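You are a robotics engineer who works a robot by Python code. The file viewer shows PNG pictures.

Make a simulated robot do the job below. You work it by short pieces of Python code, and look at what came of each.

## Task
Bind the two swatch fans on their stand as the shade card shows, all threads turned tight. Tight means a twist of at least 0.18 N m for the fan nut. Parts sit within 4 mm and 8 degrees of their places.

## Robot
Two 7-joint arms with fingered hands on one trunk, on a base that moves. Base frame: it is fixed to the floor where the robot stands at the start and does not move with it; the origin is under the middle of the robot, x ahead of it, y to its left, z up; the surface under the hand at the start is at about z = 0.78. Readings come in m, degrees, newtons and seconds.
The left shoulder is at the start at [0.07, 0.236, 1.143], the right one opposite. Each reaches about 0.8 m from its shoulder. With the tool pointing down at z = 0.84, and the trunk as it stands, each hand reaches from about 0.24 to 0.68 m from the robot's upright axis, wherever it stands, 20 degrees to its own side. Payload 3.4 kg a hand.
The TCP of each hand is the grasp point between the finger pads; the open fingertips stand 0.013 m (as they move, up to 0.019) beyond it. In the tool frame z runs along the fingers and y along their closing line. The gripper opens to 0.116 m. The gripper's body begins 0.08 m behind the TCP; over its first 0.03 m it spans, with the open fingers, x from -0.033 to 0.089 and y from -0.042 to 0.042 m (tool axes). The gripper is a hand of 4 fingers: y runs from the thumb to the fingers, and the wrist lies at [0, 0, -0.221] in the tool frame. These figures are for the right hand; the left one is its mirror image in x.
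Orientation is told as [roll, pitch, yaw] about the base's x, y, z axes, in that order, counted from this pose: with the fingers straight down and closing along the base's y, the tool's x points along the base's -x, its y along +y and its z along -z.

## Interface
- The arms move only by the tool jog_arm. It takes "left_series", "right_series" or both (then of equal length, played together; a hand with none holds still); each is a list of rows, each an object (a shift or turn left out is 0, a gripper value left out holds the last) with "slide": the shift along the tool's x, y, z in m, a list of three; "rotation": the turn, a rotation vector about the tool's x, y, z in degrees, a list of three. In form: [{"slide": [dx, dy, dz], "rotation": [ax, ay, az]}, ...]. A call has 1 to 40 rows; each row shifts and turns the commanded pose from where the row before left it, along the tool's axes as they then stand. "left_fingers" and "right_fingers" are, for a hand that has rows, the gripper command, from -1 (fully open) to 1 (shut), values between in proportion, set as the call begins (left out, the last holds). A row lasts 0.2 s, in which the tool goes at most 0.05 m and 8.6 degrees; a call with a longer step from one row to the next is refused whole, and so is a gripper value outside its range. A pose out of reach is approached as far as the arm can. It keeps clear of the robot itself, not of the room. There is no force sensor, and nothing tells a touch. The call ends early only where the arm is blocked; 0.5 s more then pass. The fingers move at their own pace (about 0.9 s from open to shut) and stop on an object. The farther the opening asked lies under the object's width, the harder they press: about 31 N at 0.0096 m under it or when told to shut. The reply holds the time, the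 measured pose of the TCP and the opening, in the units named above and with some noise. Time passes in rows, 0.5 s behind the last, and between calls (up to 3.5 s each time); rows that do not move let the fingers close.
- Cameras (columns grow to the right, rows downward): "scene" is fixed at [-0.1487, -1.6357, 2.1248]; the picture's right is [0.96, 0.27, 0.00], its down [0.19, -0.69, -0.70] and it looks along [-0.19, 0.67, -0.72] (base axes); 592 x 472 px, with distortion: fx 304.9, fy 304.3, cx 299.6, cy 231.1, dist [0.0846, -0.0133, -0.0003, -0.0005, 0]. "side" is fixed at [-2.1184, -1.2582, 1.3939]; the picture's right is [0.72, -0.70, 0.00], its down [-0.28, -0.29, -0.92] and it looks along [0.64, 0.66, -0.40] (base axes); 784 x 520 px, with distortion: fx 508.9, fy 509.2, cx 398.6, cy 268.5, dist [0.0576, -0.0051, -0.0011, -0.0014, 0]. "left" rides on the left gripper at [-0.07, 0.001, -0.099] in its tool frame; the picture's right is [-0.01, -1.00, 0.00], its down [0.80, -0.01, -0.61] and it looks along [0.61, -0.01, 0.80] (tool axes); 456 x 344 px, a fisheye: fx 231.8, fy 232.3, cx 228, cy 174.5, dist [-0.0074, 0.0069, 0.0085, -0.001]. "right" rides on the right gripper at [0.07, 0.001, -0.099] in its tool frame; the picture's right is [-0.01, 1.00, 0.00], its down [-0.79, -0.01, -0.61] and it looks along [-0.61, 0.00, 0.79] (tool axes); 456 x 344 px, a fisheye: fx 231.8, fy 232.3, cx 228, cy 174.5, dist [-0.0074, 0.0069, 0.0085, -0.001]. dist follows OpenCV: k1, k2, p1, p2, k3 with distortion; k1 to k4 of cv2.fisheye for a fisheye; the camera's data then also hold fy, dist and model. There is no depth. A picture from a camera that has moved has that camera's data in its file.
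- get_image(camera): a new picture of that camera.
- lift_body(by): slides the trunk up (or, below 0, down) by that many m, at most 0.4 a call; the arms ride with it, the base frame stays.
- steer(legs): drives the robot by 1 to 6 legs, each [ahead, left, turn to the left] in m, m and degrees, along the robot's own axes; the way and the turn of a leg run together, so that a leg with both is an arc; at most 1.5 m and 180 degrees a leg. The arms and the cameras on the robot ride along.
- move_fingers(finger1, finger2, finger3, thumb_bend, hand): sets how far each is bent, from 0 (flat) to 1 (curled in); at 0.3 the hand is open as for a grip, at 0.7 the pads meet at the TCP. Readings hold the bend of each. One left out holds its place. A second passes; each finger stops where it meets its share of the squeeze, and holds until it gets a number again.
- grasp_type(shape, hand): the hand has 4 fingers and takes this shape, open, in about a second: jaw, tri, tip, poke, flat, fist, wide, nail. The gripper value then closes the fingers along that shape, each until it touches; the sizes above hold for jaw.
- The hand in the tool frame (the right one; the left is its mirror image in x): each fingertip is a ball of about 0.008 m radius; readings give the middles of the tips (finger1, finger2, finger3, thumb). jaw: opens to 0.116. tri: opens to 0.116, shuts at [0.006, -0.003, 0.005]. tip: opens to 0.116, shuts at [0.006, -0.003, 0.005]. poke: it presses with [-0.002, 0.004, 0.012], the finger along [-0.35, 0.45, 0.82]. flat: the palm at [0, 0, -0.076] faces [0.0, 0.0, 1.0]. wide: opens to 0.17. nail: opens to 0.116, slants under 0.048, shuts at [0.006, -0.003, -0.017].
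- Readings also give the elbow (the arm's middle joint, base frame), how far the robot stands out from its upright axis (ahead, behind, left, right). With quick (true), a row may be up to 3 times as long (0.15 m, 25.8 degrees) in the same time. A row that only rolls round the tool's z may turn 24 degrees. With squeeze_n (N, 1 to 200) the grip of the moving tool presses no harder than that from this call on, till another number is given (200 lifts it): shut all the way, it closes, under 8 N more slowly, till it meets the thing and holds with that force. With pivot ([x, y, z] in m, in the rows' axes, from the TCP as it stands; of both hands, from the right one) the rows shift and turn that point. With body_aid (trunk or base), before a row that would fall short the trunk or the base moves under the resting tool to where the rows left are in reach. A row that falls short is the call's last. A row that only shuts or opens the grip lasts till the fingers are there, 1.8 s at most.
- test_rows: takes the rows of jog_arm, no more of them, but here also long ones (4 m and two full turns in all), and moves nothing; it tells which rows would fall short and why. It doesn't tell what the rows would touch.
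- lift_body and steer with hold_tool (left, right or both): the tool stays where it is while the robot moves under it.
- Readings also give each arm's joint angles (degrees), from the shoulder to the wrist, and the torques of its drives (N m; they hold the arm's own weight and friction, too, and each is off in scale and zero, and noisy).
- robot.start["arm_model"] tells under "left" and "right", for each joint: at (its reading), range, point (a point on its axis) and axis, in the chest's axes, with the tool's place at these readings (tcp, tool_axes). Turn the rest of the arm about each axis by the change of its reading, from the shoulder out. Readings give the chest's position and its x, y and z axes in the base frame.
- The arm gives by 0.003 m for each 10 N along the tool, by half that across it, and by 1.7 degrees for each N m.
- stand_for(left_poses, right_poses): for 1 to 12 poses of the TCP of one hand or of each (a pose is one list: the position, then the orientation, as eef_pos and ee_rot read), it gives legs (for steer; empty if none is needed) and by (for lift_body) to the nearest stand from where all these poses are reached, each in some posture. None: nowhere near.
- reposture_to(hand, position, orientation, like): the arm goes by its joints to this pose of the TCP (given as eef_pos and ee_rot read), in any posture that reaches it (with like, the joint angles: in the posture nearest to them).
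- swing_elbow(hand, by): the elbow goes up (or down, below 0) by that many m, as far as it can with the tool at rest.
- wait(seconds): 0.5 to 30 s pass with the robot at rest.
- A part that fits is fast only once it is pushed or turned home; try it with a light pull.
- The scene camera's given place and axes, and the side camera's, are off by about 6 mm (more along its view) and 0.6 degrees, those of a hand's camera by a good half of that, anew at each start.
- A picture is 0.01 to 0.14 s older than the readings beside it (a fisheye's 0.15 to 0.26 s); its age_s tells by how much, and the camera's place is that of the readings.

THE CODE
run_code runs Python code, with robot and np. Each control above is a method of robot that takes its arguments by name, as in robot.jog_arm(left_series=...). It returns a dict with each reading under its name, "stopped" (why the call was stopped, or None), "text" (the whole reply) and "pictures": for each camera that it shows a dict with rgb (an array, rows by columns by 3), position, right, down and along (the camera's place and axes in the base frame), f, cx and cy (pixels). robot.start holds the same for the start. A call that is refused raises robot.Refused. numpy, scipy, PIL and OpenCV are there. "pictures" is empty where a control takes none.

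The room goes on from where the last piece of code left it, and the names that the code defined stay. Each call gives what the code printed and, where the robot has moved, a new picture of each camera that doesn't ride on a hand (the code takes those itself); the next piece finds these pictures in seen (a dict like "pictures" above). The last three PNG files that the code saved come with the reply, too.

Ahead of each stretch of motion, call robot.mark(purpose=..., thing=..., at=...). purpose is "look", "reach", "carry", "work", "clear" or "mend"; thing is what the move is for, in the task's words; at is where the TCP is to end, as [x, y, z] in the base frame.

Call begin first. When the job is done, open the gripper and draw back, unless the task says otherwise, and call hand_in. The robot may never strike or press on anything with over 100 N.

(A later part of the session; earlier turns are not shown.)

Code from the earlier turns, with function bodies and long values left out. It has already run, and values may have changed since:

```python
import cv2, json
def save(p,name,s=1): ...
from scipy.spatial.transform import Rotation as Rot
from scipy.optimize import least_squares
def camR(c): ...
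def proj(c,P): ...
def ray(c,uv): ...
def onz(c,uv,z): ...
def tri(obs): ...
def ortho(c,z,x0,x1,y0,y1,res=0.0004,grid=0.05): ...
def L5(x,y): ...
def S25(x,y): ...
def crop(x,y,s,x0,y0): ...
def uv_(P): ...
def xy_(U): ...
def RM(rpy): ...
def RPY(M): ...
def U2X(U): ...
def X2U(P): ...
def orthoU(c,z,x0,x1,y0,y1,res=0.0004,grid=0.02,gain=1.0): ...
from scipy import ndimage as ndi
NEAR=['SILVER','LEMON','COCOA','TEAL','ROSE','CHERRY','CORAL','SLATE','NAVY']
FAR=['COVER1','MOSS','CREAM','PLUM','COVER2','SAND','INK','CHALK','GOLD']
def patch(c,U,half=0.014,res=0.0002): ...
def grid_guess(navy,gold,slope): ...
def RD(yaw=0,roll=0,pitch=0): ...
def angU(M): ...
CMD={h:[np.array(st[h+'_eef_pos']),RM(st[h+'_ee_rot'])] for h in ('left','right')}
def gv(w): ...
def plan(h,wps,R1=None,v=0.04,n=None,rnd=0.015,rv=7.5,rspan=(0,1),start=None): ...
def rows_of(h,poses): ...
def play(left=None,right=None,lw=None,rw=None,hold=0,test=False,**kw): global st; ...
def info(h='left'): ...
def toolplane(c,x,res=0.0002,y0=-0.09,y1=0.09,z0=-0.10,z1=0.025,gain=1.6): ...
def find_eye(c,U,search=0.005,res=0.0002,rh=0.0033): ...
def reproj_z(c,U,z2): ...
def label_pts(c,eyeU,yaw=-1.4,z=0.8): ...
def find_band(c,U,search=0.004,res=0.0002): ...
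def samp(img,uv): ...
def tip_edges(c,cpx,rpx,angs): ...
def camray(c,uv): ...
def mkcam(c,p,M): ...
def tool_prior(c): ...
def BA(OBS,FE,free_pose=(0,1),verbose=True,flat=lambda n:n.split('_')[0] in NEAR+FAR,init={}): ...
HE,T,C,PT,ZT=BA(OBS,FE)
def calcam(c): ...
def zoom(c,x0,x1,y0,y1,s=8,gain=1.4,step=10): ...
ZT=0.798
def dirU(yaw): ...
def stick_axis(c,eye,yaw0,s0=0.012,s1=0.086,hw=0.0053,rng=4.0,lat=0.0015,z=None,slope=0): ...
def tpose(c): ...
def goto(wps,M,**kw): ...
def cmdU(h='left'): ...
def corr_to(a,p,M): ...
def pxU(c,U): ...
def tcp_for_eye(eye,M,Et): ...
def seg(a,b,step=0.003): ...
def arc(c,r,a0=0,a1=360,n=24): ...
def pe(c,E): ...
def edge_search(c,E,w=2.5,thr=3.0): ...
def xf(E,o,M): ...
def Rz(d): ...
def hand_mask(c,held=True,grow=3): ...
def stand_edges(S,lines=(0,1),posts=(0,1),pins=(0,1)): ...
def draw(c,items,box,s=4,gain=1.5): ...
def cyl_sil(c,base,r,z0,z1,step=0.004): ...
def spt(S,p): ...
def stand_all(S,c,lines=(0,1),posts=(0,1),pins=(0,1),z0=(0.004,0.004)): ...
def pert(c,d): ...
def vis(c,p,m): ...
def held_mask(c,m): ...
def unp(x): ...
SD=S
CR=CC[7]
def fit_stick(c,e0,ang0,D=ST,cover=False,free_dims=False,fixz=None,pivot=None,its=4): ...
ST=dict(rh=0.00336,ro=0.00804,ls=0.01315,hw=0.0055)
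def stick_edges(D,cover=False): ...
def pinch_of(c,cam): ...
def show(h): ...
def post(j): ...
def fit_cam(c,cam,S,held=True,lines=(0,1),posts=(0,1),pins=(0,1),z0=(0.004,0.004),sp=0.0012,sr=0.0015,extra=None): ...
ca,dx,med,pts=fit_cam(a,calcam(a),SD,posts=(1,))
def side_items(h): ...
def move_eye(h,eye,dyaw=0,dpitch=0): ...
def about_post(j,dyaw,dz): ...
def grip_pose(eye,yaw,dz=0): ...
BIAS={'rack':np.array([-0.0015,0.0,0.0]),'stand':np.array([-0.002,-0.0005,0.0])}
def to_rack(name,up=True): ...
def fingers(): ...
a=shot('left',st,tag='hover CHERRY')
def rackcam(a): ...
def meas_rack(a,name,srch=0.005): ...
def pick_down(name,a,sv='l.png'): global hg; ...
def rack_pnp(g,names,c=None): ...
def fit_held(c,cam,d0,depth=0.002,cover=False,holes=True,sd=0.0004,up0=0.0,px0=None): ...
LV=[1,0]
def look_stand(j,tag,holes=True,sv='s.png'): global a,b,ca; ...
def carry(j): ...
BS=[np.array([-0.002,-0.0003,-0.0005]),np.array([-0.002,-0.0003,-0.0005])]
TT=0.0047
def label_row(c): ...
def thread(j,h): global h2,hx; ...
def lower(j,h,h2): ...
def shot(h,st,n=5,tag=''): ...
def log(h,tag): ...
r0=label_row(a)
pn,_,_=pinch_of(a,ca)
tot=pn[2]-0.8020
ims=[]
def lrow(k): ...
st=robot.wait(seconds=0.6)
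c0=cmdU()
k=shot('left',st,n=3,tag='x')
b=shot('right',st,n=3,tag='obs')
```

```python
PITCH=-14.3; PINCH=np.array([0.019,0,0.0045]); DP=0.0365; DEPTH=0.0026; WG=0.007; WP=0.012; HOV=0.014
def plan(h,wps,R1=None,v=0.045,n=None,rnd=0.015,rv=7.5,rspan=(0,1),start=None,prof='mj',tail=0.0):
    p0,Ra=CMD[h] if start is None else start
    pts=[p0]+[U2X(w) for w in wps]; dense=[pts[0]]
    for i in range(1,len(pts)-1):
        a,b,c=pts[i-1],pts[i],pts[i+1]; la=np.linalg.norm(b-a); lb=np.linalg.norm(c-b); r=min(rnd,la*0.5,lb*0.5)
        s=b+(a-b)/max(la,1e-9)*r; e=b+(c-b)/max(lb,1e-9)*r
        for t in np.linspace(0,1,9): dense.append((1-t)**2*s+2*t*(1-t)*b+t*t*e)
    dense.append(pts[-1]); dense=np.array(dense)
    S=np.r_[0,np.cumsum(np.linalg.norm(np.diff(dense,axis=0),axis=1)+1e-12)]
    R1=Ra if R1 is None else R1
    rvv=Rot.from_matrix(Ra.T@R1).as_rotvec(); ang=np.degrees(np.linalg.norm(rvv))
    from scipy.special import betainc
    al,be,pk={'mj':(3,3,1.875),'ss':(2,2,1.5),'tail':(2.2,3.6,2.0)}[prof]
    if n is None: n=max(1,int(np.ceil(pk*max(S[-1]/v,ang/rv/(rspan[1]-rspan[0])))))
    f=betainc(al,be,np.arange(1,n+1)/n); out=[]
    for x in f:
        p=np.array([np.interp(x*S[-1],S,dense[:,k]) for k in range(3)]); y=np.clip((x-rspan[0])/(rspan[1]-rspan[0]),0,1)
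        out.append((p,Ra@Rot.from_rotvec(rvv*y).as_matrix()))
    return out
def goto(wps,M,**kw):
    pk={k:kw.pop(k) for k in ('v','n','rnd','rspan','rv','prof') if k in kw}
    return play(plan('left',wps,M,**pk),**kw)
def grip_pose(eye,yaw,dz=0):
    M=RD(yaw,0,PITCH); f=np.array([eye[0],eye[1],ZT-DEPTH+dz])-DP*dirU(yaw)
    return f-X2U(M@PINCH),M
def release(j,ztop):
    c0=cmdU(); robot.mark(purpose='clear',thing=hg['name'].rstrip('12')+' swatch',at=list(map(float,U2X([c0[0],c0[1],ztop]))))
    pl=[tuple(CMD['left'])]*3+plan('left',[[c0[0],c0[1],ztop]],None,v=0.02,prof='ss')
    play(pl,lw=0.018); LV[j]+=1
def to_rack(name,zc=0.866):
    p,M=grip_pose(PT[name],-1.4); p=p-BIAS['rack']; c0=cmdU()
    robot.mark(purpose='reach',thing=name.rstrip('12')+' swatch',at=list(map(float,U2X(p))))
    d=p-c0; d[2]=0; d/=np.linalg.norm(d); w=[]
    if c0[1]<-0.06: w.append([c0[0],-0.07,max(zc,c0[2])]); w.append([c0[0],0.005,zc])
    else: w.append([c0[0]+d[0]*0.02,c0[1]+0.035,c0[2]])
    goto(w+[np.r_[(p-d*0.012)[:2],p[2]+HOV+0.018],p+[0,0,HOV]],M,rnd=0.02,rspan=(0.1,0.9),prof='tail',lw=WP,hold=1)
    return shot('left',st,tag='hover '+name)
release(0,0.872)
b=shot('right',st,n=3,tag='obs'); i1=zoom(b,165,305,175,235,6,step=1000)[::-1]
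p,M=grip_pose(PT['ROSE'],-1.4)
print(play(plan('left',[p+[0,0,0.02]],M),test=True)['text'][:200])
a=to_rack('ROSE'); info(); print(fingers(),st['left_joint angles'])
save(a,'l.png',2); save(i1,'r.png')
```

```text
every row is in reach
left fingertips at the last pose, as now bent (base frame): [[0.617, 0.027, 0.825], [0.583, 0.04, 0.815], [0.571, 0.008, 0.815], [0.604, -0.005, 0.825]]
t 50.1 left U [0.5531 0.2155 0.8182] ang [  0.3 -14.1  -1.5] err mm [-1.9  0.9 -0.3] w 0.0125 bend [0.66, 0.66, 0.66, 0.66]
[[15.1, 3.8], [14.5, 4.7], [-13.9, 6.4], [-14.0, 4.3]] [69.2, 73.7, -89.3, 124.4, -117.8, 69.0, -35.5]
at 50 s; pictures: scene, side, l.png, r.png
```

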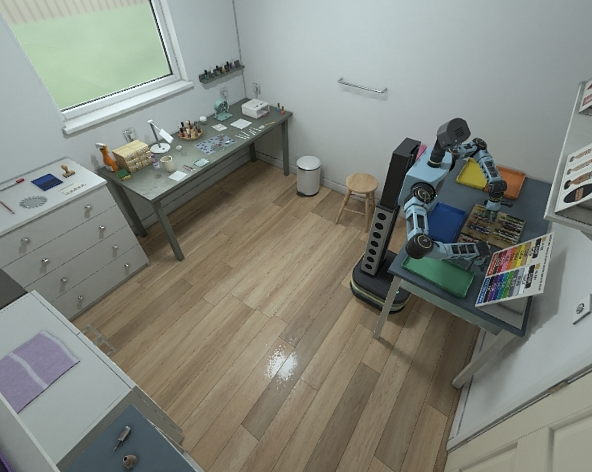

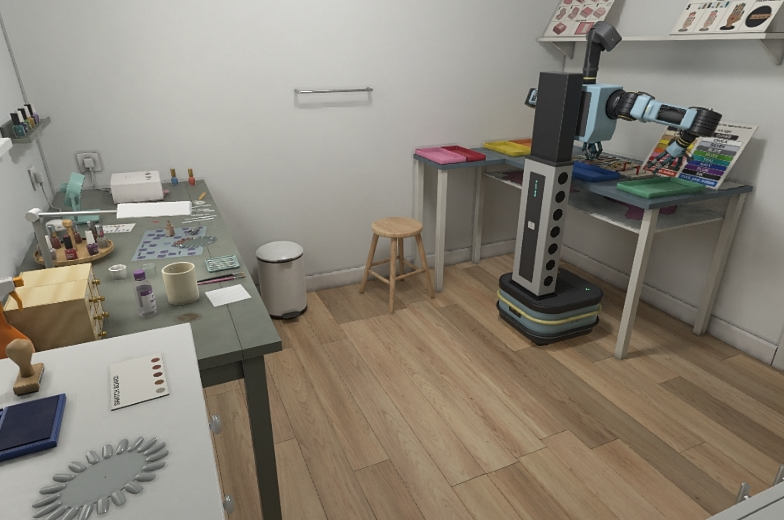

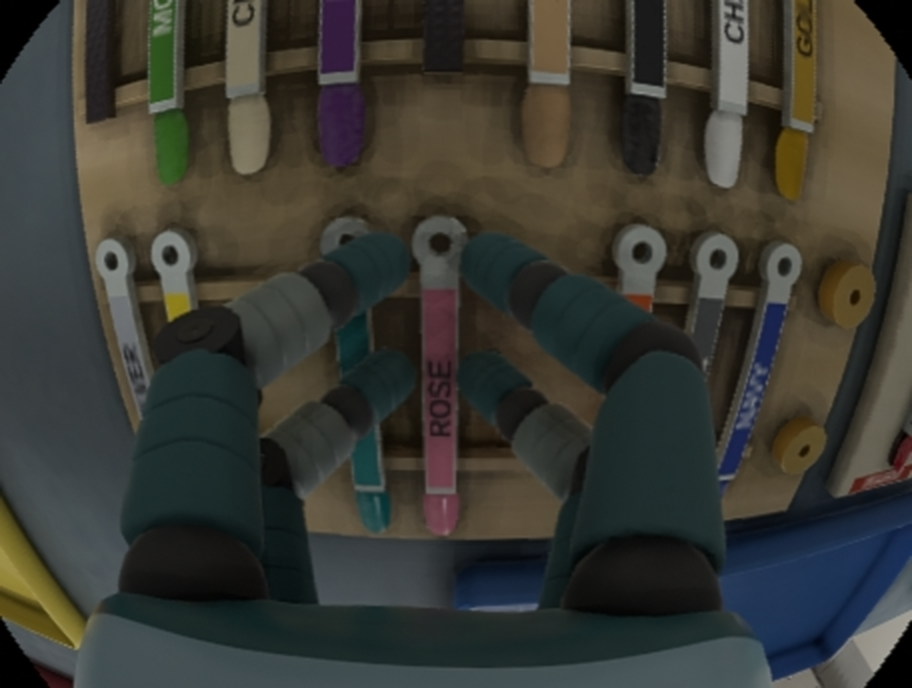

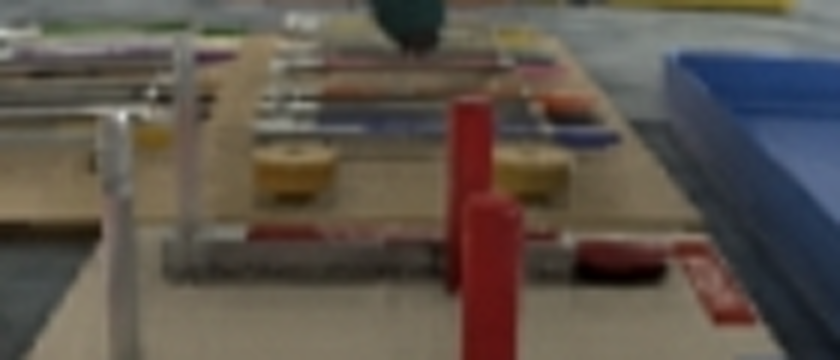

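```python
def tip_mask(c,grow=1.5):
    m=np.zeros((344,456),np.uint8); k=mkcam(c,HE['left'][0],HE['left'][1])
    for t in c['tips']:
        sg=np.sign(t[1])
        for f in np.linspace(0,1,14):
            P=np.array([t[0],t[1]+sg*0.028*f,0.0045-0.038*f]); r=0.0082+0.004*f; d=np.linalg.norm(P-HE['left'][0])
            cv2.circle(m,tuple(int(round(x*4)) for x in proj(k,P)),int(4*(234*np.arcsin(r/d)+grow)),1,-1,shift=2)
    return m
def stick_model(cover,tail=True):
    E=[arc([0,0,0],ST['rh'],n=24),arc([0,0,0],ST['ro'],60,125,n=8),arc([0,0,0],ST['ro'],-125,-60,n=8),arc([0,0,-0.0047],ST['ro'],-45,45,n=10)]
    if not cover: E.append(seg([-ST['ls'],-0.0035,0],[-ST['ls'],0.0035,0],.001))
    return np.vstack(E)
def axis_yaw(c,eye,yaw0,m,s0=0.012,s1=0.086,slope=0.0,rng=4.0):
    d=dirU(yaw0); n=np.array([-d[1],d[0],0]); res=0.0001
    s=np.arange(s0,s1,0.001); t=np.arange(-0.016,0.01601,res)
    P=np.asarray(eye)-s[:,None,None]*(d+[0,0,slope])+t[None,:,None]*n
    uv=proj(c,U2X(P)).astype(np.float32); im=cv2.remap(c['rgb'].astype(np.float32),uv[...,0],uv[...,1],cv2.INTER_CUBIC); mm=cv2.remap(m,uv[...,0],uv[...,1],cv2.INTER_NEAREST)>0
    G=np.sqrt(np.linalg.norm(ndi.gaussian_filter1d(ndi.gaussian_filter1d(im,1.5,axis=0),3,axis=1,order=1),axis=-1)); G=ndi.gaussian_filter1d(G,4,axis=1)
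    ok=~mm[:,160-72:160+73].any(1); ii=np.arange(len(s))[ok]; dys=np.arange(-rng,rng+.01,0.1)
    sc=[sum(ndi.map_coordinates(G,[ii,(-s[ok]*np.radians(dy)+o+0.016)/res],order=1).mean() for o in (-0.0053,0.0053)) for dy in dys]
    return yaw0+dys[int(np.argmax(sc))]
def fit_eye(c,e0,yaw,cover,m,w=(4,3,2,1.5,1.5),holes=True):
    "u, v of an eye whose height is given"
    E0=stick_model(cover); E0=E0 if holes else E0[24:]; x=np.array(e0[:2]); M=Rz(yaw)
    for wi in w:
        mod=lambda x:xf(E0,np.r_[x,e0[2]],M); q,n,g=edge_search(c,mod(x),w=wi,thr=1.2); g&=vis(c,pe(c,mod(x))[0],m)
        res=lambda x:(((proj(c,U2X(mod(x)[:,:3]))-q)*n).sum(1)/0.25)[g]
        x=least_squares(res,x,loss='cauchy',f_scale=wi,x_scale=.001).x
    r=res(x)*0.25
    return np.r_[x,e0[2]],np.median(abs(r)),np.exp(-(r/0.5)**2).sum(),pe(c,mod(x))[0][g]
def fit_eye_multi(c,e0,yaw,cover,m,sp=0.0018,**kw):
    return max((fit_eye(c,e0+[i*sp,j*sp,0],yaw,cover,m,**kw) for i in (-1,0,1) for j in (-1,0,1)),key=lambda r:r[2])
def pinch_of(c,cam):
    Mt=camR(cam)@HE['left'][1].T; pt=cam['position']-Mt@HE['left'][0]
    f=(c['tips'][1]+c['tips'][2])/2; return X2U(pt+Mt@(PINCH+[0,f[1]*0.5,0])),X2U(pt),Mt
GONE={'COCOA','CHERRY'}
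def free_bias(name):
    row=NEAR if name in NEAR else FAR; i=row.index(name)
    l=i==0 or row[i-1] in GONE; r=i==8 or row[i+1] in GONE
    return 0.0006*(int(l)-int(r))
def pick_down(name,a,sv='l.png'):
    global hg
    cover='COVER' in name; c,tp=rackcam(a); m=tip_mask(a); e=PT[name].copy(); e[2]=ZT
    e,rm,sc,pts=fit_eye_multi(c,e,-1.4,cover,m); yaw=axis_yaw(c,e,-1.4,m)
    i0=draw(a,[(pts,(0,255,0)),(proj(c,U2X(np.array([e-s*dirU(yaw) for s in np.arange(0.015,0.09,0.005)]))),(0,255,255))],(170,270,95,260),3)
    print(name,'eye off mm',((e-PT[name])[:2]*1000).round(1),'yaw %.1f fit %.2f sc %.0f'%(yaw,rm,sc),end=' ')
    if not(rm<0.4 and sc>14 and np.linalg.norm((e-PT[name])[:2])<0.005 and abs(yaw+1.4)<3.5): save(i0,'l.png'); raise RuntimeError('check the picture')
    p,M=grip_pose(e+[0,free_bias(name),0],yaw); pc=cmdU()+(p-tp); Mc=Rz(yaw+1.4)@CMD['left'][1]
    print('corr',((pc-cmdU())*1000).round(1))
    goto([pc+[0,0,0.010],pc],Mc,n=5,rspan=(0,0.4),rnd=0.003,prof='ss')
    zerr=X2U(st['left_eef_pos'])[2]-cmdU()[2]
    play([],lw=WG,hold=0,squeeze_n=14); print('zerr %.1f'%(zerr*1e3),'w',st['left_gripper_width'],fingers())
    g=shot('left',st,tag='grip '+name); c,tp=rackcam(g); m=tip_mask(g); pn,pt,Mt=pinch_of(g,c)
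    e,rm,sc,pts=fit_eye_multi(c,np.r_[(pn+DP*dirU(yaw))[:2],ZT],yaw,cover,m); y2=axis_yaw(c,e,yaw,m)
    dv=e-pn; hg=dict(d=np.hypot(dv[0],dv[1]),depth=dv[2],Et=Mt.T@U2X(e-pt),yaw=y2,hyaw=angU(Mt)[2],name=name); GONE.add(name)
    print('d %.1f depth %.1f yaw %.1f (hand %.1f) fit %.2f sc %.0f'%(hg['d']*1e3,hg['depth']*1e3,hg['yaw'],hg['hyaw'],rm,sc),(hg['Et']*1e3).round(1))
    hg['img']=np.hstack([i0,draw(g,[(pts,(0,255,0))],(150,290,95,260),3)])
    if sv: save(hg['img'],sv)
pick_down('ROSE',a)
```

```text
ROSE eye off mm [ 0.7 -0.3] yaw -1.5 fit 0.15 sc 34 corr [  0.4  -1.4 -13.6]
zerr 1.7 w 0.0104 [[7.7, 2.0], [11.2, 4.1], [-10.4, 3.5], [-7.5, 1.9]]
d 35.5 depth 1.2 yaw -1.9 (hand -1.5) fit 0.18 sc 9 [-15.8   0.3  11.9]
at 53 s; pictures: scene, side, l.png
```

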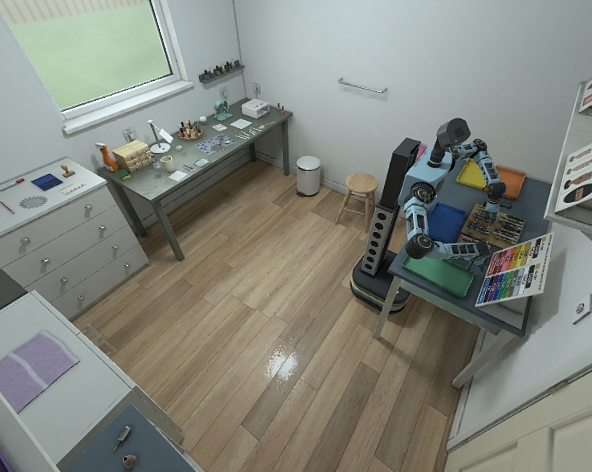

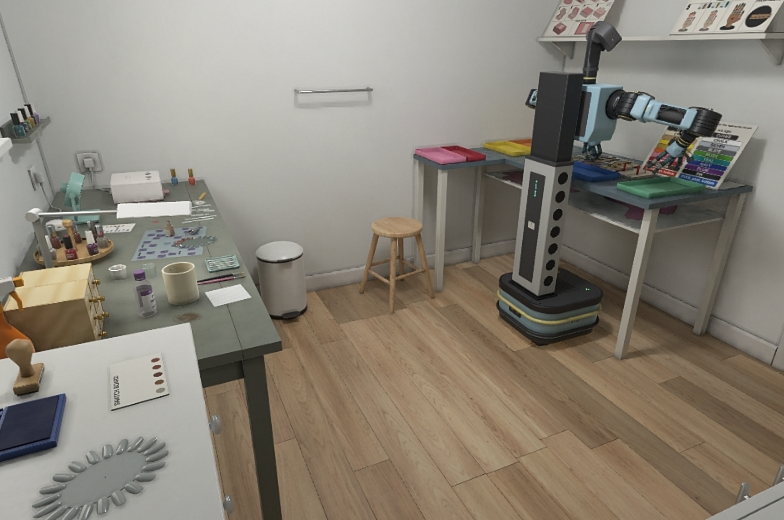

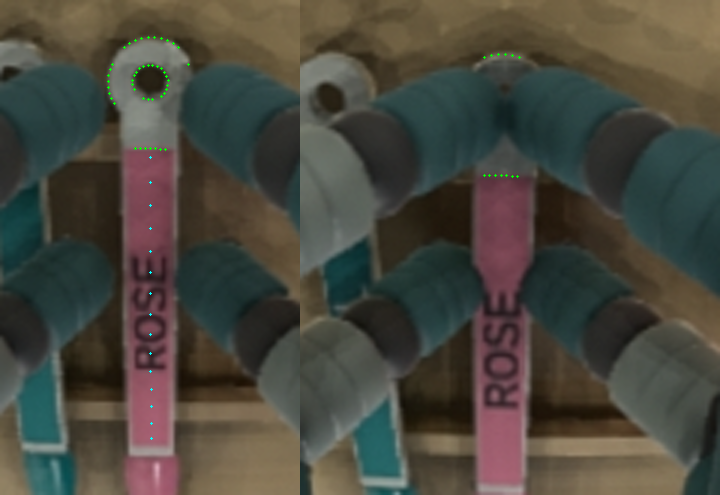

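```python
st=robot.move_fingers(finger1=0.672,thumb_bend=0.672,finger2=0.72,finger3=0.72,hand='left'); info(); print(fingers())
def grip_info(name,yaw):
    global hg
    cover='COVER' in name
    g=shot('left',st,tag='grip '+name); c,tp=rackcam(g); m=tip_mask(g,0.5); pn,pt,Mt=pinch_of(g,c)
    e,rm,sc,pts=fit_eye_multi(c,np.r_[(pn+DP*dirU(yaw))[:2],ZT],yaw,cover,m,sp=0.0012); y2=axis_yaw(c,e,yaw,m)
    dv=e-pn; hg=dict(d=np.hypot(dv[0],dv[1]),depth=dv[2],Et=Mt.T@U2X(e-pt),yaw=y2,hyaw=angU(Mt)[2],name=name); GONE.add(name)
    print('d %.1f depth %.1f yaw %.1f (hand %.1f) fit %.2f sc %.0f'%(hg['d']*1e3,hg['depth']*1e3,hg['yaw'],hg['hyaw'],rm,sc),(hg['Et']*1e3).round(1))
    return draw(g,[(pts,(0,255,0))],(150,290,95,260),3)
save(grip_info('ROSE',-1.5),'l.png',1.4)
```

```text
t 53.7 left U [0.5535 0.2132 0.8069] ang [  0.3 -14.   -1.5] err mm [-1.9  0.   2. ] w 0.0125 bend [0.67, 0.67, 0.68, 0.67]
[[12.3, 3.4], [12.8, 4.4], [-11.4, 4.2], [-14.2, 5.8]]
d 36.2 depth 1.3 yaw -2.2 (hand -1.4) fit 0.33 sc 24 [-16.4  -0.4  12. ]
at 54 s; pictures: scene, side, l.png
```

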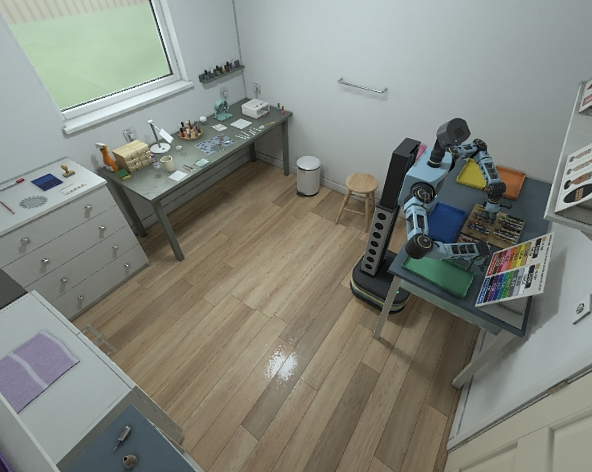

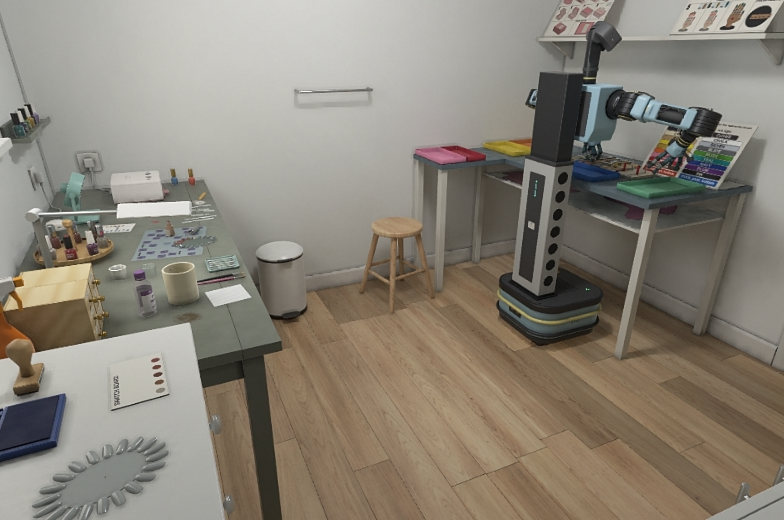

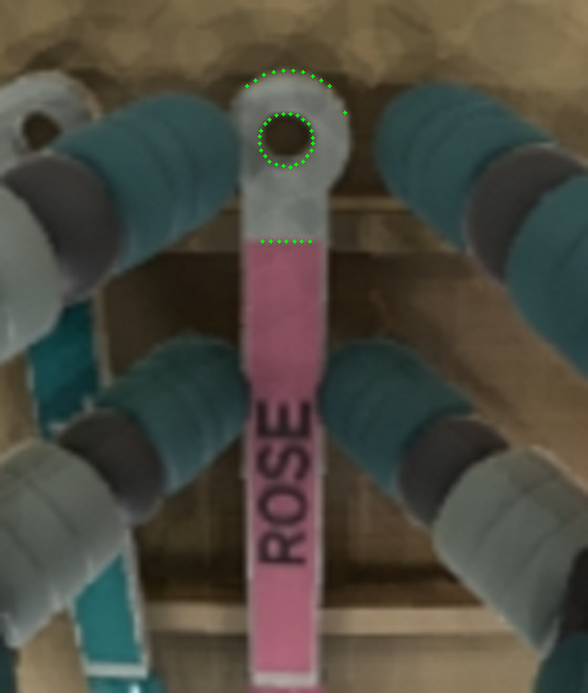

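```python
robot.mark(purpose='carry',thing='ROSE swatch',at=list(map(float,U2X([0.561,-0.031,0.815]))))
play([tuple(CMD['left'])]+plan('left',[cmdU()+[0,0,0.022]],None,n=4,prof='ss'),hold=1); info(); print(fingers())
g=shot('left',st,tag='lift'); b=shot('right',st,tag='obs')
save(np.hstack([zoom(g,150,290,95,260,4,step=1000),np.ascontiguousarray(zoom(b,200,260,205,260,12,step=1000)[::-1])]),'l.png')
```

```text
t 55.2 left U [0.5538 0.2134 0.8268] ang [  0.2 -14.1  -1.5] err mm [-1.6  0.2 -0.1] w 0.0109 bend [0.67, 0.67, 0.67, 0.67]
[[12.3, 3.4], [12.8, 4.4], [-11.7, 5.6], [-13.1, 5.7]]
at 55 s; pictures: scene, side, l.png
```

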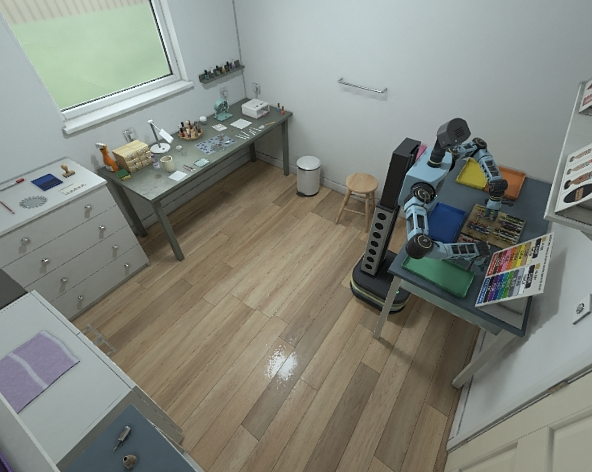

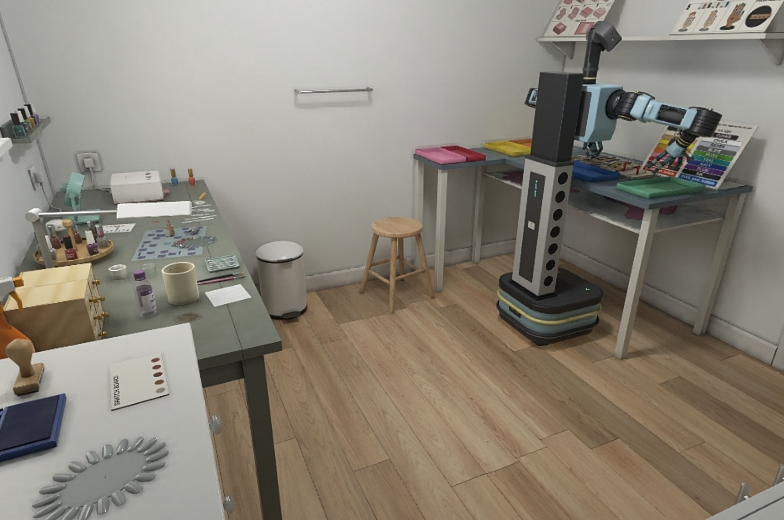

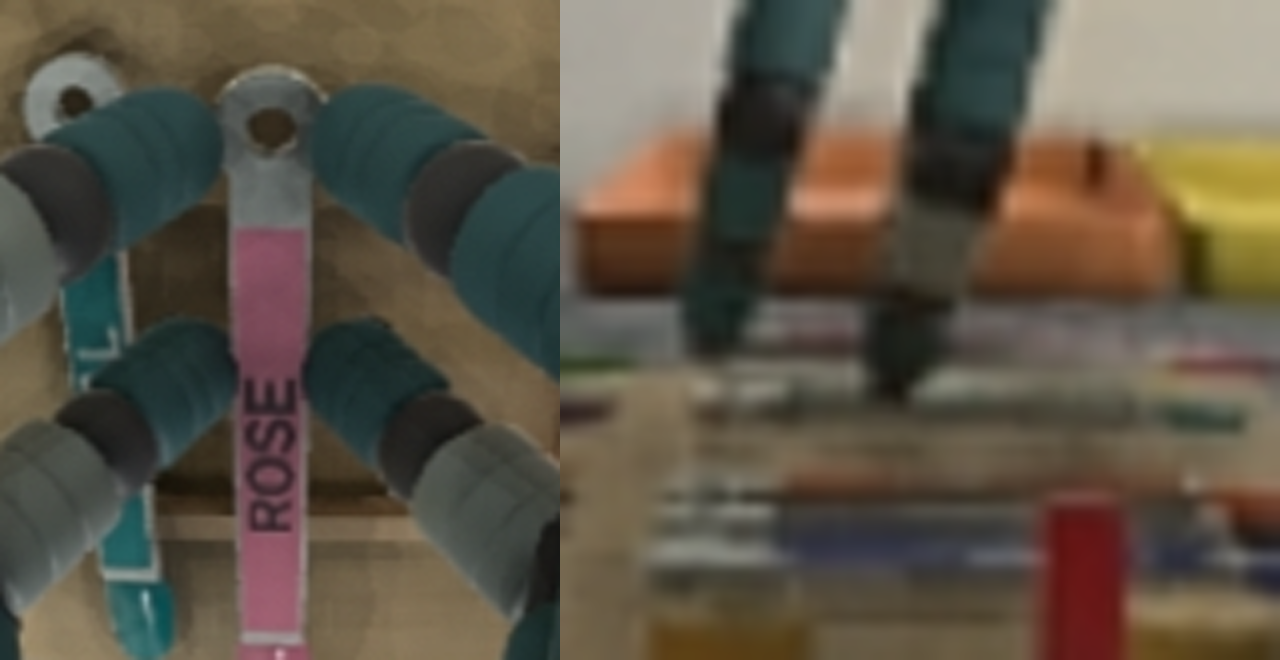

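```python
def fit_held(c,cam,holes=True):
    cover='COVER' in hg['name']; pn,pt,Mt=pinch_of(c,cam); m=tip_mask(c,0.5); depth=hg['depth']
    E0=stick_model(cover); E0=E0 if holes else E0[24:]
    E0=np.vstack([E0,seg([-0.090 if cover else -0.087,-0.0035,0],[-0.090 if cover else -0.087,0.0035,0],.001)])
    yaw=hg['yaw']-hg['hyaw']+angU(Mt)[2]; e0=pt+X2U(Mt@hg['Et'])-pn; best=None
    def pose(x):
        M=Rot.from_euler('xyz',[0,-x[1],yaw],degrees=True).as_matrix(); return pn+M@np.array([x[0],x[2],depth]),M
    for u0 in (0,2,4,6,-2):
        x=np.array([hg['d'],u0,(Rz(-yaw)@e0)[1]])
        for w in (3,2.5,2,1.5):
            q,n,g=edge_search(cam,xf(E0,*pose(x)),w=w,thr=1.2); g&=vis(cam,pe(cam,xf(E0,*pose(x)))[0],m)
            res=lambda x:np.r_[(((proj(cam,U2X(xf(E0,*pose(x))[:,:3]))-q)*n).sum(1)/0.25)[g],(x[0]-hg['d'])/0.0005,(x[1]-2)/3]
            x=least_squares(res,x,loss='cauchy',f_scale=w,x_scale=[.001,1,.001]).x
        r=res(x)[:-2]*0.25; sc=np.exp(-(r/0.5)**2).sum()-0.1*(x[1]-2)**2
        if best is None or sc>best[0]: best=(sc,x,r,g)
    sc,x,r,g=best; e,M=pose(x)
    y2=axis_yaw(cam,e,yaw,m,slope=np.tan(np.radians(x[1])),rng=2.5)
    return dict(eye=e,d=x[0],up=x[1],yaw=y2,med=np.median(abs(r)),n=int(g.sum()),sc=sc,Et=Mt.T@U2X(e-pt),tcp=pt,Mt=Mt,pts=(pe(cam,xf(E0,e,M))[0][g],))
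def held_mask(c,m):
    m=m.copy(); cv2.fillPoly(m,[np.array([[196,104],[240,104],[240,150],[233,155],[232,290],[205,290],[202,155],[196,150]])],1); return m
def look_stand(j,tag,holes=True,sv='s.png'):
    global a,b,ca
    a=shot('left',st,tag=tag); b=shot('right',st,n=3,tag='obs')
    lines=tuple(k for k in (0,1) if LV[k]==0); z0=tuple(0.004+0.0047*LV[k] for k in (0,1))
    ca,dx,med,pts=fit_cam(a,pert(calcam(a),np.r_[U2X(np.array([-0.0015,0.0004,0])),0,0,0]),SD,posts=(1-j,),lines=lines,z0=z0)
    h=fit_held(a,ca,holes)
    print('cam',(X2U(dx[:3])*1000).round(1),np.degrees(dx[3:]).round(2),'med %.2f n %d'%(med,len(pts[1])),'| d %.1f up %.1f yaw %.1f med %.2f sc %.0f'%(h['d']*1e3,h['up'],h['yaw'],h['med'],h['sc']),'| eye-post',((h['eye']-post(j))*1000).round(1),'true-cmd',((h['tcp']-cmdU())*1e3).round(1),fingers())
    pp=proj(ca,U2X(arc(post(j)-[0,0,0.0007],0.0025,n=16)[:,:3])); y=int(side_items(h)[0][0][:,1].mean())
    h['img']=np.hstack([np.vstack([draw(b,side_items(h),(165,305,y-26,y+14),4)[::-1],draw(a,[(pts[1],(0,255,255)),(h['pts'][0],(0,255,0))],(0,448,40,280),1.25)[:260]]),draw(a,[(h['pts'][0],(0,255,0)),(pp,(255,0,255))],(188,248,92,162),6)])
    if sv: save(h['img'],sv)
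    h['cmed']=med
    return h
def carry(j,lifted=False):
    dy=SD['yaw']-0.5-hg['yaw']; M=Rz(dy)@CMD['left'][1]; Mtrue=RD(hg['hyaw']+dy,0.1,PITCH)
    tgt=tcp_for_eye(post(j)+[0,0,0.0095],Mtrue,hg['Et'])-BS[j]; c0=cmdU()
    robot.mark(purpose='carry',thing=hg['name'].rstrip('12')+' swatch',at=list(map(float,U2X(tgt-[0,0,0.0675-TT*(LV[j]+1)]))))
    zc=tgt[2]+0.009; d=tgt-c0; d[2]=0; d/=np.linalg.norm(d)
    w=[] if lifted else [c0+[0,0,0.028]]
    w+=[np.r_[(c0+d*0.04)[:2],zc]]
    goto(w+[np.r_[tgt[:2],zc],tgt],M,rnd=0.02,rspan=(0.15,0.9),prof='tail',hold=2)
def zoom(c,x0,x1,y0,y1,s=8,gain=1.4,step=1000):
    im=cv2.resize(np.clip(c['rgb'][y0:y1,x0:x1]*gain,0,255).astype(np.uint8),None,fx=s,fy=s,interpolation=cv2.INTER_CUBIC)
    if step<1000:
        for x in range(-(-x0//step)*step,x1,step):
            X=int((x-x0+.5)*s); cv2.line(im,(X,0),(X,8),(255,255,0),1); cv2.putText(im,str(x),(X-10,20),0,0.35,(255,255,0),1)
        for y in range(-(-y0//step)*step,y1,step):
            Y=int((y-y0+.5)*s); cv2.line(im,(0,Y),(8,Y),(255,255,0),1); cv2.putText(im,str(y),(10,Y+4),0,0.35,(255,255,0),1)
    return im
BS=[np.array([-0.002,0,-0.0003]),np.array([-0.002,0,-0.0003])]
carry(0,True); h=look_stand(0,'over post'); save(a,'l.png',2)
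```

```text
cam [-0.3 -1.4  0.2] [-0.36  0.04 -0.02] med 0.30 n 95 | d 36.8 up 3.6 yaw 0.8 med 0.10 sc 34 | eye-post [-0.5 -0.4 11.7] true-cmd [-3.  -0.8 -0.2] [[12.3, 3.4], [12.8, 4.4], [-11.7, 5.6], [-13.1, 5.7]]
at 59 s; pictures: scene, side, s.png, l.png
```

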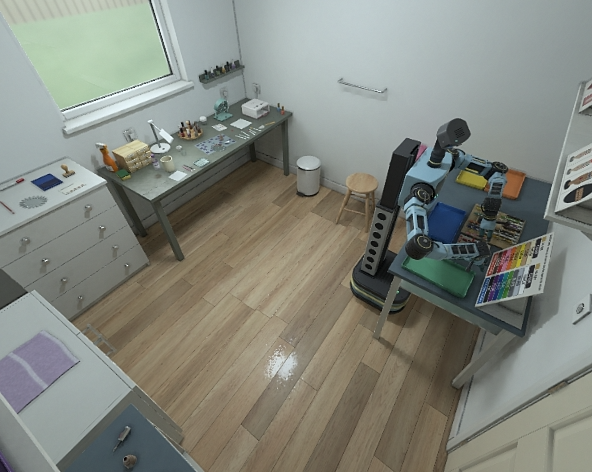

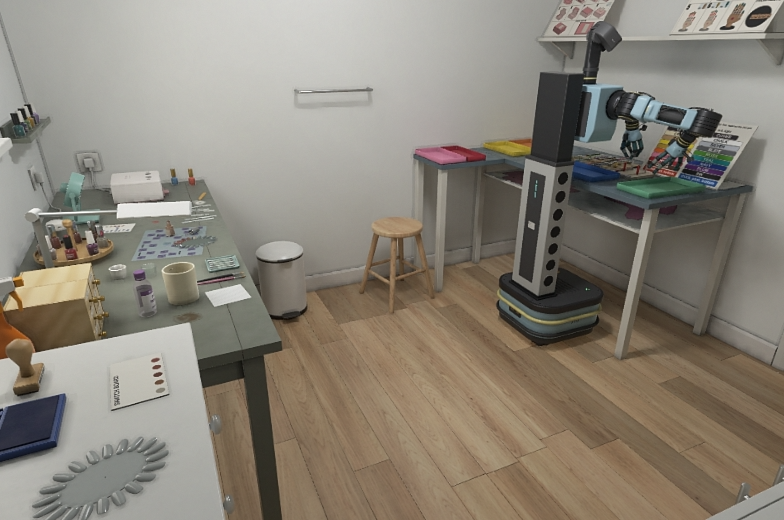

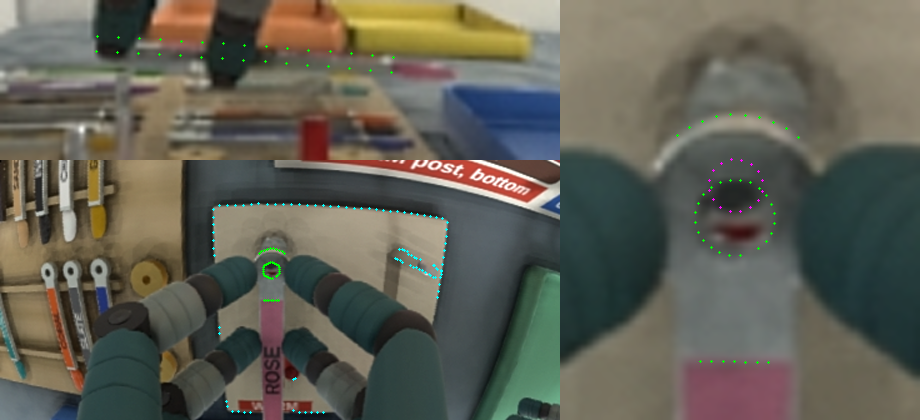

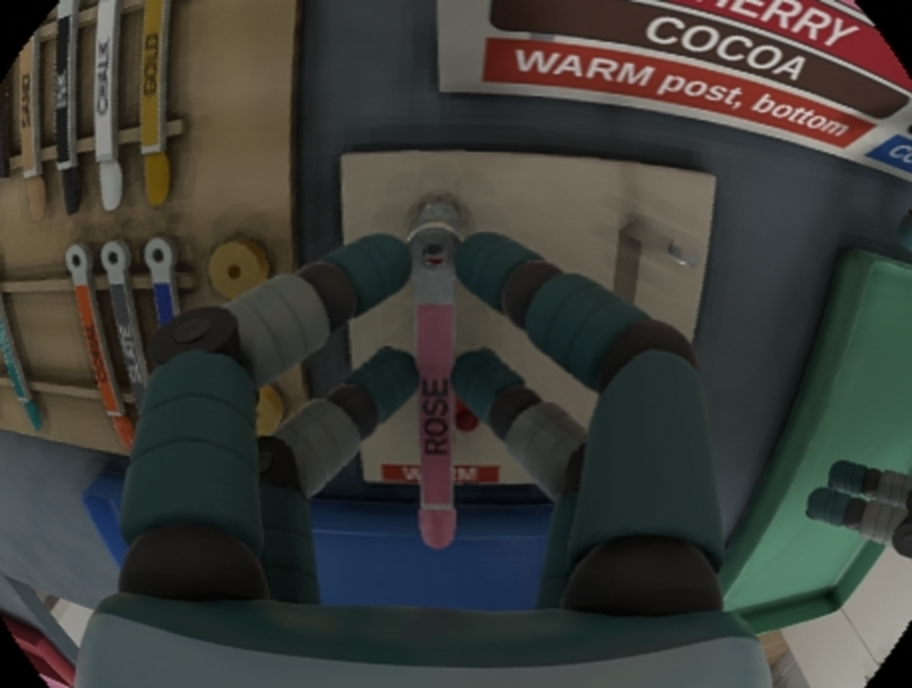

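```python
DEV=np.array([-0.0021,0.0002,0])
def thread(j,h):
    P=post(j); assert h['med']<0.45 and h['cmed']<0.5 and abs(h['up'])<7 and np.linalg.norm((h['eye']-P)[:2])<0.005
    dev=h['tcp']-cmdU(); relax=0.5*(DEV-dev); relax[2]=0
    dy=float(np.clip(SD['yaw']-0.3-h['yaw'],-2,2)); dy=dy if abs(dy)>0.8 else 0
    pc,Mc=move_eye(h,np.r_[P[:2],h['eye'][2]]-relax,dyaw=dy); dz=h['eye'][2]-(P[2]-0.005)
    print('corr',((pc-cmdU())*1e3).round(1),dy)
    pl=[(U2X(pc-[0,0,0.001]),Mc)]; pl+=plan('left',[pc-[0,0,dz]],Mc,n=5,start=pl[-1],prof='ss')
    play(pl,hold=0)
    h2=look_stand(j,'threaded',holes=False,sv=None); h2['yaw0']=h['yaw']+dy
    return h2
h2=thread(0,h); save(h2['img'],'s.png')
```

```text
corr [ 0.  -0.1  0. ] 0
cam [-0.5 -1.3  1.1] [-0.19 -0.12 -0.1 ] med 0.34 n 106 | d 36.4 up 0.9 yaw 0.7 med 0.07 sc 19 | eye-post [-0.8 -0.9 -5.7] true-cmd [-3.1 -0.9  0.9] [[12.3, 3.4], [12.8, 4.4], [-11.7, 5.6], [-13.1, 5.7]]
at 61 s; pictures: scene, side, s.png
```

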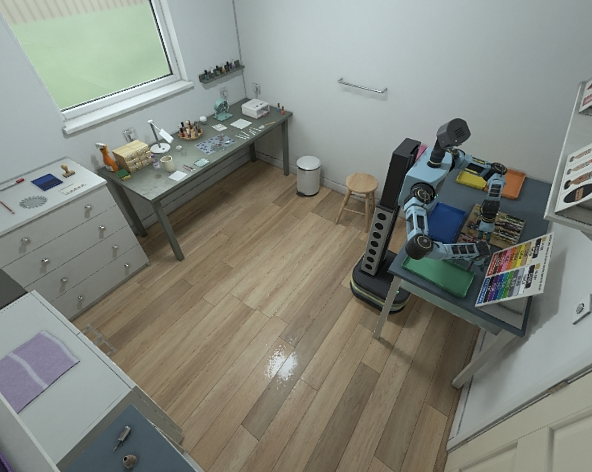

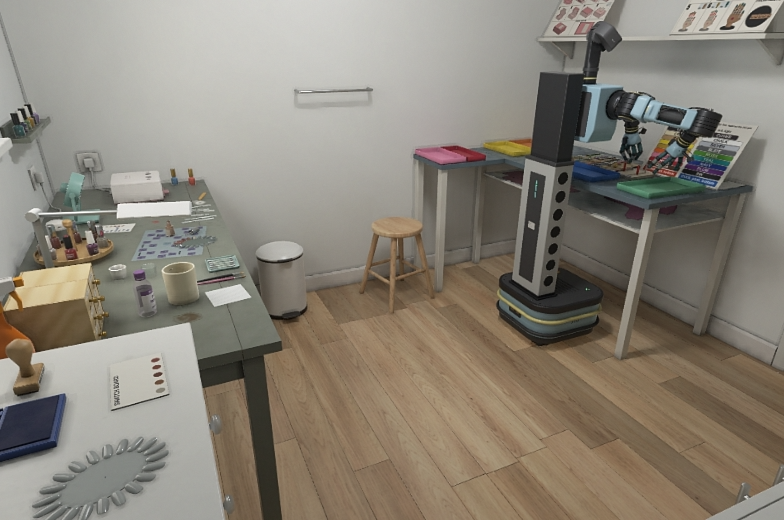

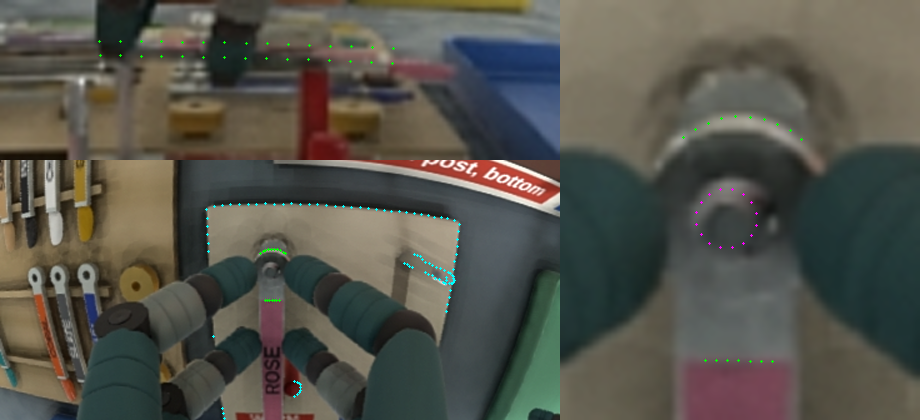

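```python
def lower(j,h2,k=0.7):
    pn,pt,Mt=pinch_of(a,ca)
    zt=max(SD['z']+TT*(LV[j]+1)+0.0010-hg['depth'],0.8014)
    dy=float(np.clip(SD['yaw']+0.5-h2['yaw0'],-2,2)); dy=dy if abs(dy)>0.4 else 0
    off=np.clip(post(j)-h2['eye'],-0.001,0.001)*k; off[2]=0
    c0=cmdU(); pc,Mc=about_post(j,dy,zt-pn[2]); dz=pn[2]-zt
    play(plan('left',[c0+off-[0,0,0.1*dz],c0+off-[0,0,0.6*dz],pc+off],Mc,v=0.012,prof='ss',rspan=(0.6,1),rnd=0.003),hold=0)
    k=shot('left',st,n=2,tag='down'); b=shot('right',st,n=3,tag='obs'); print('down err',((X2U(st['left_eef_pos'])-cmdU())*1000).round(1),fingers())
    return sidecrop(b,j)
def sidecrop(b,j,s=4): return np.ascontiguousarray(zoom(b,165,305,155+22*(1-j),215+22*(1-j),s)[::-1])
i1=lower(0,h2); release(0,0.868); b=shot('right',st,tag='obs')
def stack_items(j,n,t): return [(proj(CR,U2X(np.array([spt(SD,[s,-j*SD['sp']-0.0055,t*k]) for s in np.arange(-0.088,-0.01,0.008) for k in (0,n)]))),(0,255,0))]
save(np.vstack([np.hstack([i1,sidecrop(b,0)]),draw(b,stack_items(0,3,TT),(180,292,180,210),10)[::-1]]),'s.png')
```

```text
down err [-1.2  0.2  0.6] [[12.3, 3.4], [12.8, 4.4], [-10.1, 5.1], [-13.1, 5.7]]
at 65 s; pictures: scene, side, s.png
```

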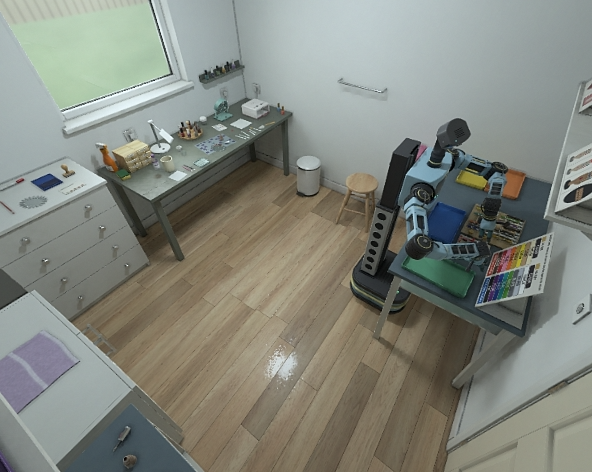

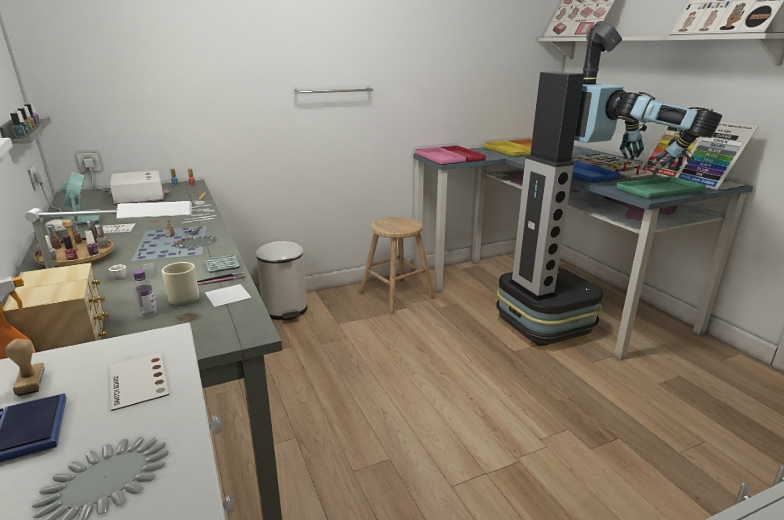

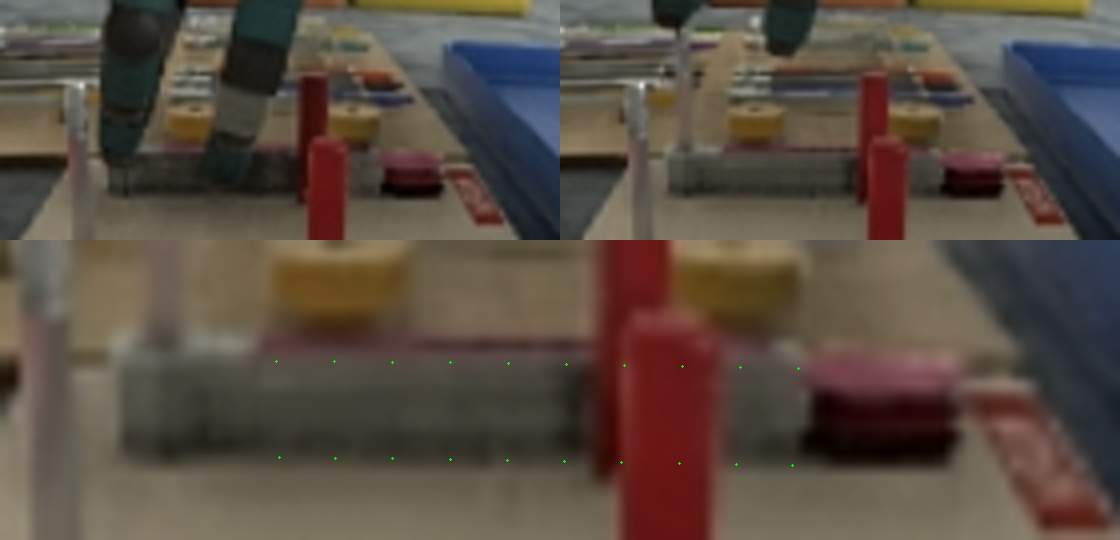

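```python
TT=0.005; PITCH=-13.0; DEPTH=0.0028; BS=[np.array([-0.0026,-0.0005,0.0]),np.array([-0.0026,-0.0005,0.0])]; BIAS['rack']=np.array([-0.002,0.0005,0.0])
def pick_down(name,a):
    global st
    cover='COVER' in name; c,tp=rackcam(a); m=tip_mask(a); e=PT[name].copy(); e[2]=ZT
    e,rm,sc,pts=fit_eye_multi(c,e,-1.4,cover,m); yaw=axis_yaw(c,e,-1.4,m)
    i0=draw(a,[(pts,(0,255,0)),(proj(c,U2X(np.array([e-s*dirU(yaw) for s in np.arange(0.015,0.09,0.005)]))),(0,255,255))],(170,270,95,260),3)
    print(name,'eye off mm',((e-PT[name])[:2]*1000).round(1),'yaw %.1f fit %.2f sc %.0f'%(yaw,rm,sc),end=' ')
    if not(rm<0.4 and sc>14 and np.linalg.norm((e-PT[name])[:2])<0.005 and abs(yaw+1.4)<3.5): save(i0,'l.png',2); raise RuntimeError('check the picture')
    p,M=grip_pose(e+[0,free_bias(name),0],yaw); pc=cmdU()+(p-tp); Mc=Rz(yaw+1.4)@CMD['left'][1]
    print('corr',((pc-cmdU())*1000).round(1))
    goto([pc+[0,0,0.010],pc],Mc,n=5,rspan=(0,0.4),rnd=0.003,prof='ss')
    zerr=X2U(st['left_eef_pos'])[2]-cmdU()[2]
    st=robot.move_fingers(finger1=0.673,thumb_bend=0.673,finger2=0.72,finger3=0.72,hand='left'); print('zerr %.1f'%(zerr*1e3),fingers())
    i1=grip_info(name,yaw)
    return np.hstack([i0,i1])
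def thread(j,h):
    P=post(j); assert h['med']<0.45 and h['cmed']<0.5 and h['sc']>12 and abs(h['up'])<7 and np.linalg.norm((h['eye']-P)[:2])<0.005
    dy=float(np.clip(SD['yaw']-0.3-h['yaw'],-2,2)); dy=dy if abs(dy)>0.9 else 0
    e=h['eye'].copy(); off=(P-e)[:2]; off=off*np.clip((abs(off)-0.0002)/np.maximum(abs(off),1e-9),0,1)
    pc,Mc=move_eye(h,np.r_[e[:2]+off,e[2]],dyaw=dy); dz=e[2]-(P[2]-0.005)
    if np.abs(off).max()>0.0012 or dy:
        goto([pc-[0,0,min(0.003,max(0,e[2]-P[2]-0.007))]],Mc,n=3,prof='mj'); h=look_stand(j,'over post 2',sv=None)
        e=h['eye'].copy(); off=(P-e)[:2]; off=off*np.clip((abs(off)-0.0003)/np.maximum(abs(off),1e-9),0,1); dy=0
        pc,Mc=move_eye(h,np.r_[e[:2]+off,e[2]]); dz=e[2]-(P[2]-0.005)
    pl=[(U2X(pc-[0,0,0.0007]),Mc)]; pl+=plan('left',[pc-[0,0,dz]],Mc,n=5,start=pl[-1],prof='ss')
    play(pl,hold=0)
    h2=look_stand(j,'threaded',holes=False,sv=None); h2['yaw0']=h['yaw']+dy; h2['up0']=h['up']; h2['Et0']=h['Et']
    return h2
def montage(*rows):
    W=max(r.shape[1] for r in rows); return np.vstack([np.pad(r,((0,0),(0,W-r.shape[1]),(0,0))) for r in rows])
def rs(im,h): return cv2.resize(im,(int(im.shape[1]*h/im.shape[0]),h),interpolation=cv2.INTER_AREA)
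def cycle(name,j,a0=None):
    global h,h2,im0
    a0=to_rack(name) if a0 is None else a0
    im0=pick_down(name,a0)
    if not(0.0003<hg['depth']<0.0045 and abs(hg['d']-DP)<0.004 and 0.019<st['left_fingertips'][1][1]-st['left_fingertips'][2][1]<0.0275): save(im0,'s.png'); raise RuntimeError('check the grip')
    return place(j)
def place(j):
    global h,h2
    carry(j); h=look_stand(j,'over post'); h2=thread(j,h)
    ok=h2['eye'][2]-post(j)[2]<-0.001 and abs(X2U(st['left_eef_pos'])[2]-cmdU()[2])<0.0022 and np.linalg.norm((h2['eye']-post(j))[:2])<0.0016 and abs(h2['up']-h2['up0'])<3.5
    if not ok: save(montage(h['img'],h2['img']),'s.png'); raise RuntimeError('check the threading')
    i1=lower(j,h2); release(j,0.868); b=shot('right',st,n=3,tag='obs'); t=shot('left',st,n=3,tag='after')
    out=np.hstack([rs(im0,240),rs(h['img'][:,560:],240),rs(h2['img'][:,560:],240),sidecrop(b,j)])
    save(out,'s.png'); return out
o=cycle('CORAL',0)
```

```text
CORAL eye off mm [ 1.6 -3.1] yaw -0.1 fit 0.13 sc 32 corr [ -0.5  -2.9 -13.2]
zerr 1.3 [[13.2, 4.6], [12.2, 5.3], [-11.6, 5.5], [-13.4, 4.9]]
d 37.0 depth 1.0 yaw -0.5 (hand -0.4) fit 0.09 sc 29 [-17.3   0.1  11.7]
cam [-1.1 -0.4  0.2] [-0.47  0.02 -0.09] med 0.26 n 100 | d 37.8 up 4.0 yaw 1.3 med 0.15 sc 30 | eye-post [ 0.9 -1.5 11. ] true-cmd [-2.4 -1.2 -1. ] [[13.2, 4.6], [11.7, 5.9], [-13.2, 5.0], [-13.4, 4.9]]
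cam [-0.2 -1.  -1. ] [-0.29  0.31  0.03] med 0.27 n 101 | d 37.8 up 3.8 yaw 0.2 med 0.16 sc 32 | eye-post [0.5 0.6 7.9] true-cmd [-2.  -0.5 -1. ] [[13.2, 4.6], [11.7, 5.9], [-13.2, 5.0], [-13.4, 4.9]]
cam [-1.  -1.2  1.9] [-0.06 -0.14 -0.07] med 0.33 n 113 | d 37.6 up 0.1 yaw -0.2 med 0.10 sc 23 | eye-post [-0.5  0.5 -5.5] true-cmd [-2.7  0.1  0.9] [[13.2, 4.6], [11.7, 5.9], [-13.2, 5.0], [-13.4, 4.9]]
Traceback (most recent call last):
  File "code48", line 47, in <module>
    o=cycle('CORAL',0)
  File "code48", line 38, in cycle
    return place(j)
  File "code48", line 43, in place
    if not ok: save(montage(h['img'],h2['img']),'s.png'); raise RuntimeError('check the threading')
                                                          ^^^^^^^^^^^^^^^^^^^^^^^^^^^^^^^^^^^^^^^^^
RuntimeError: check the threading
at 75 s; pictures: scene, side, s.png
```

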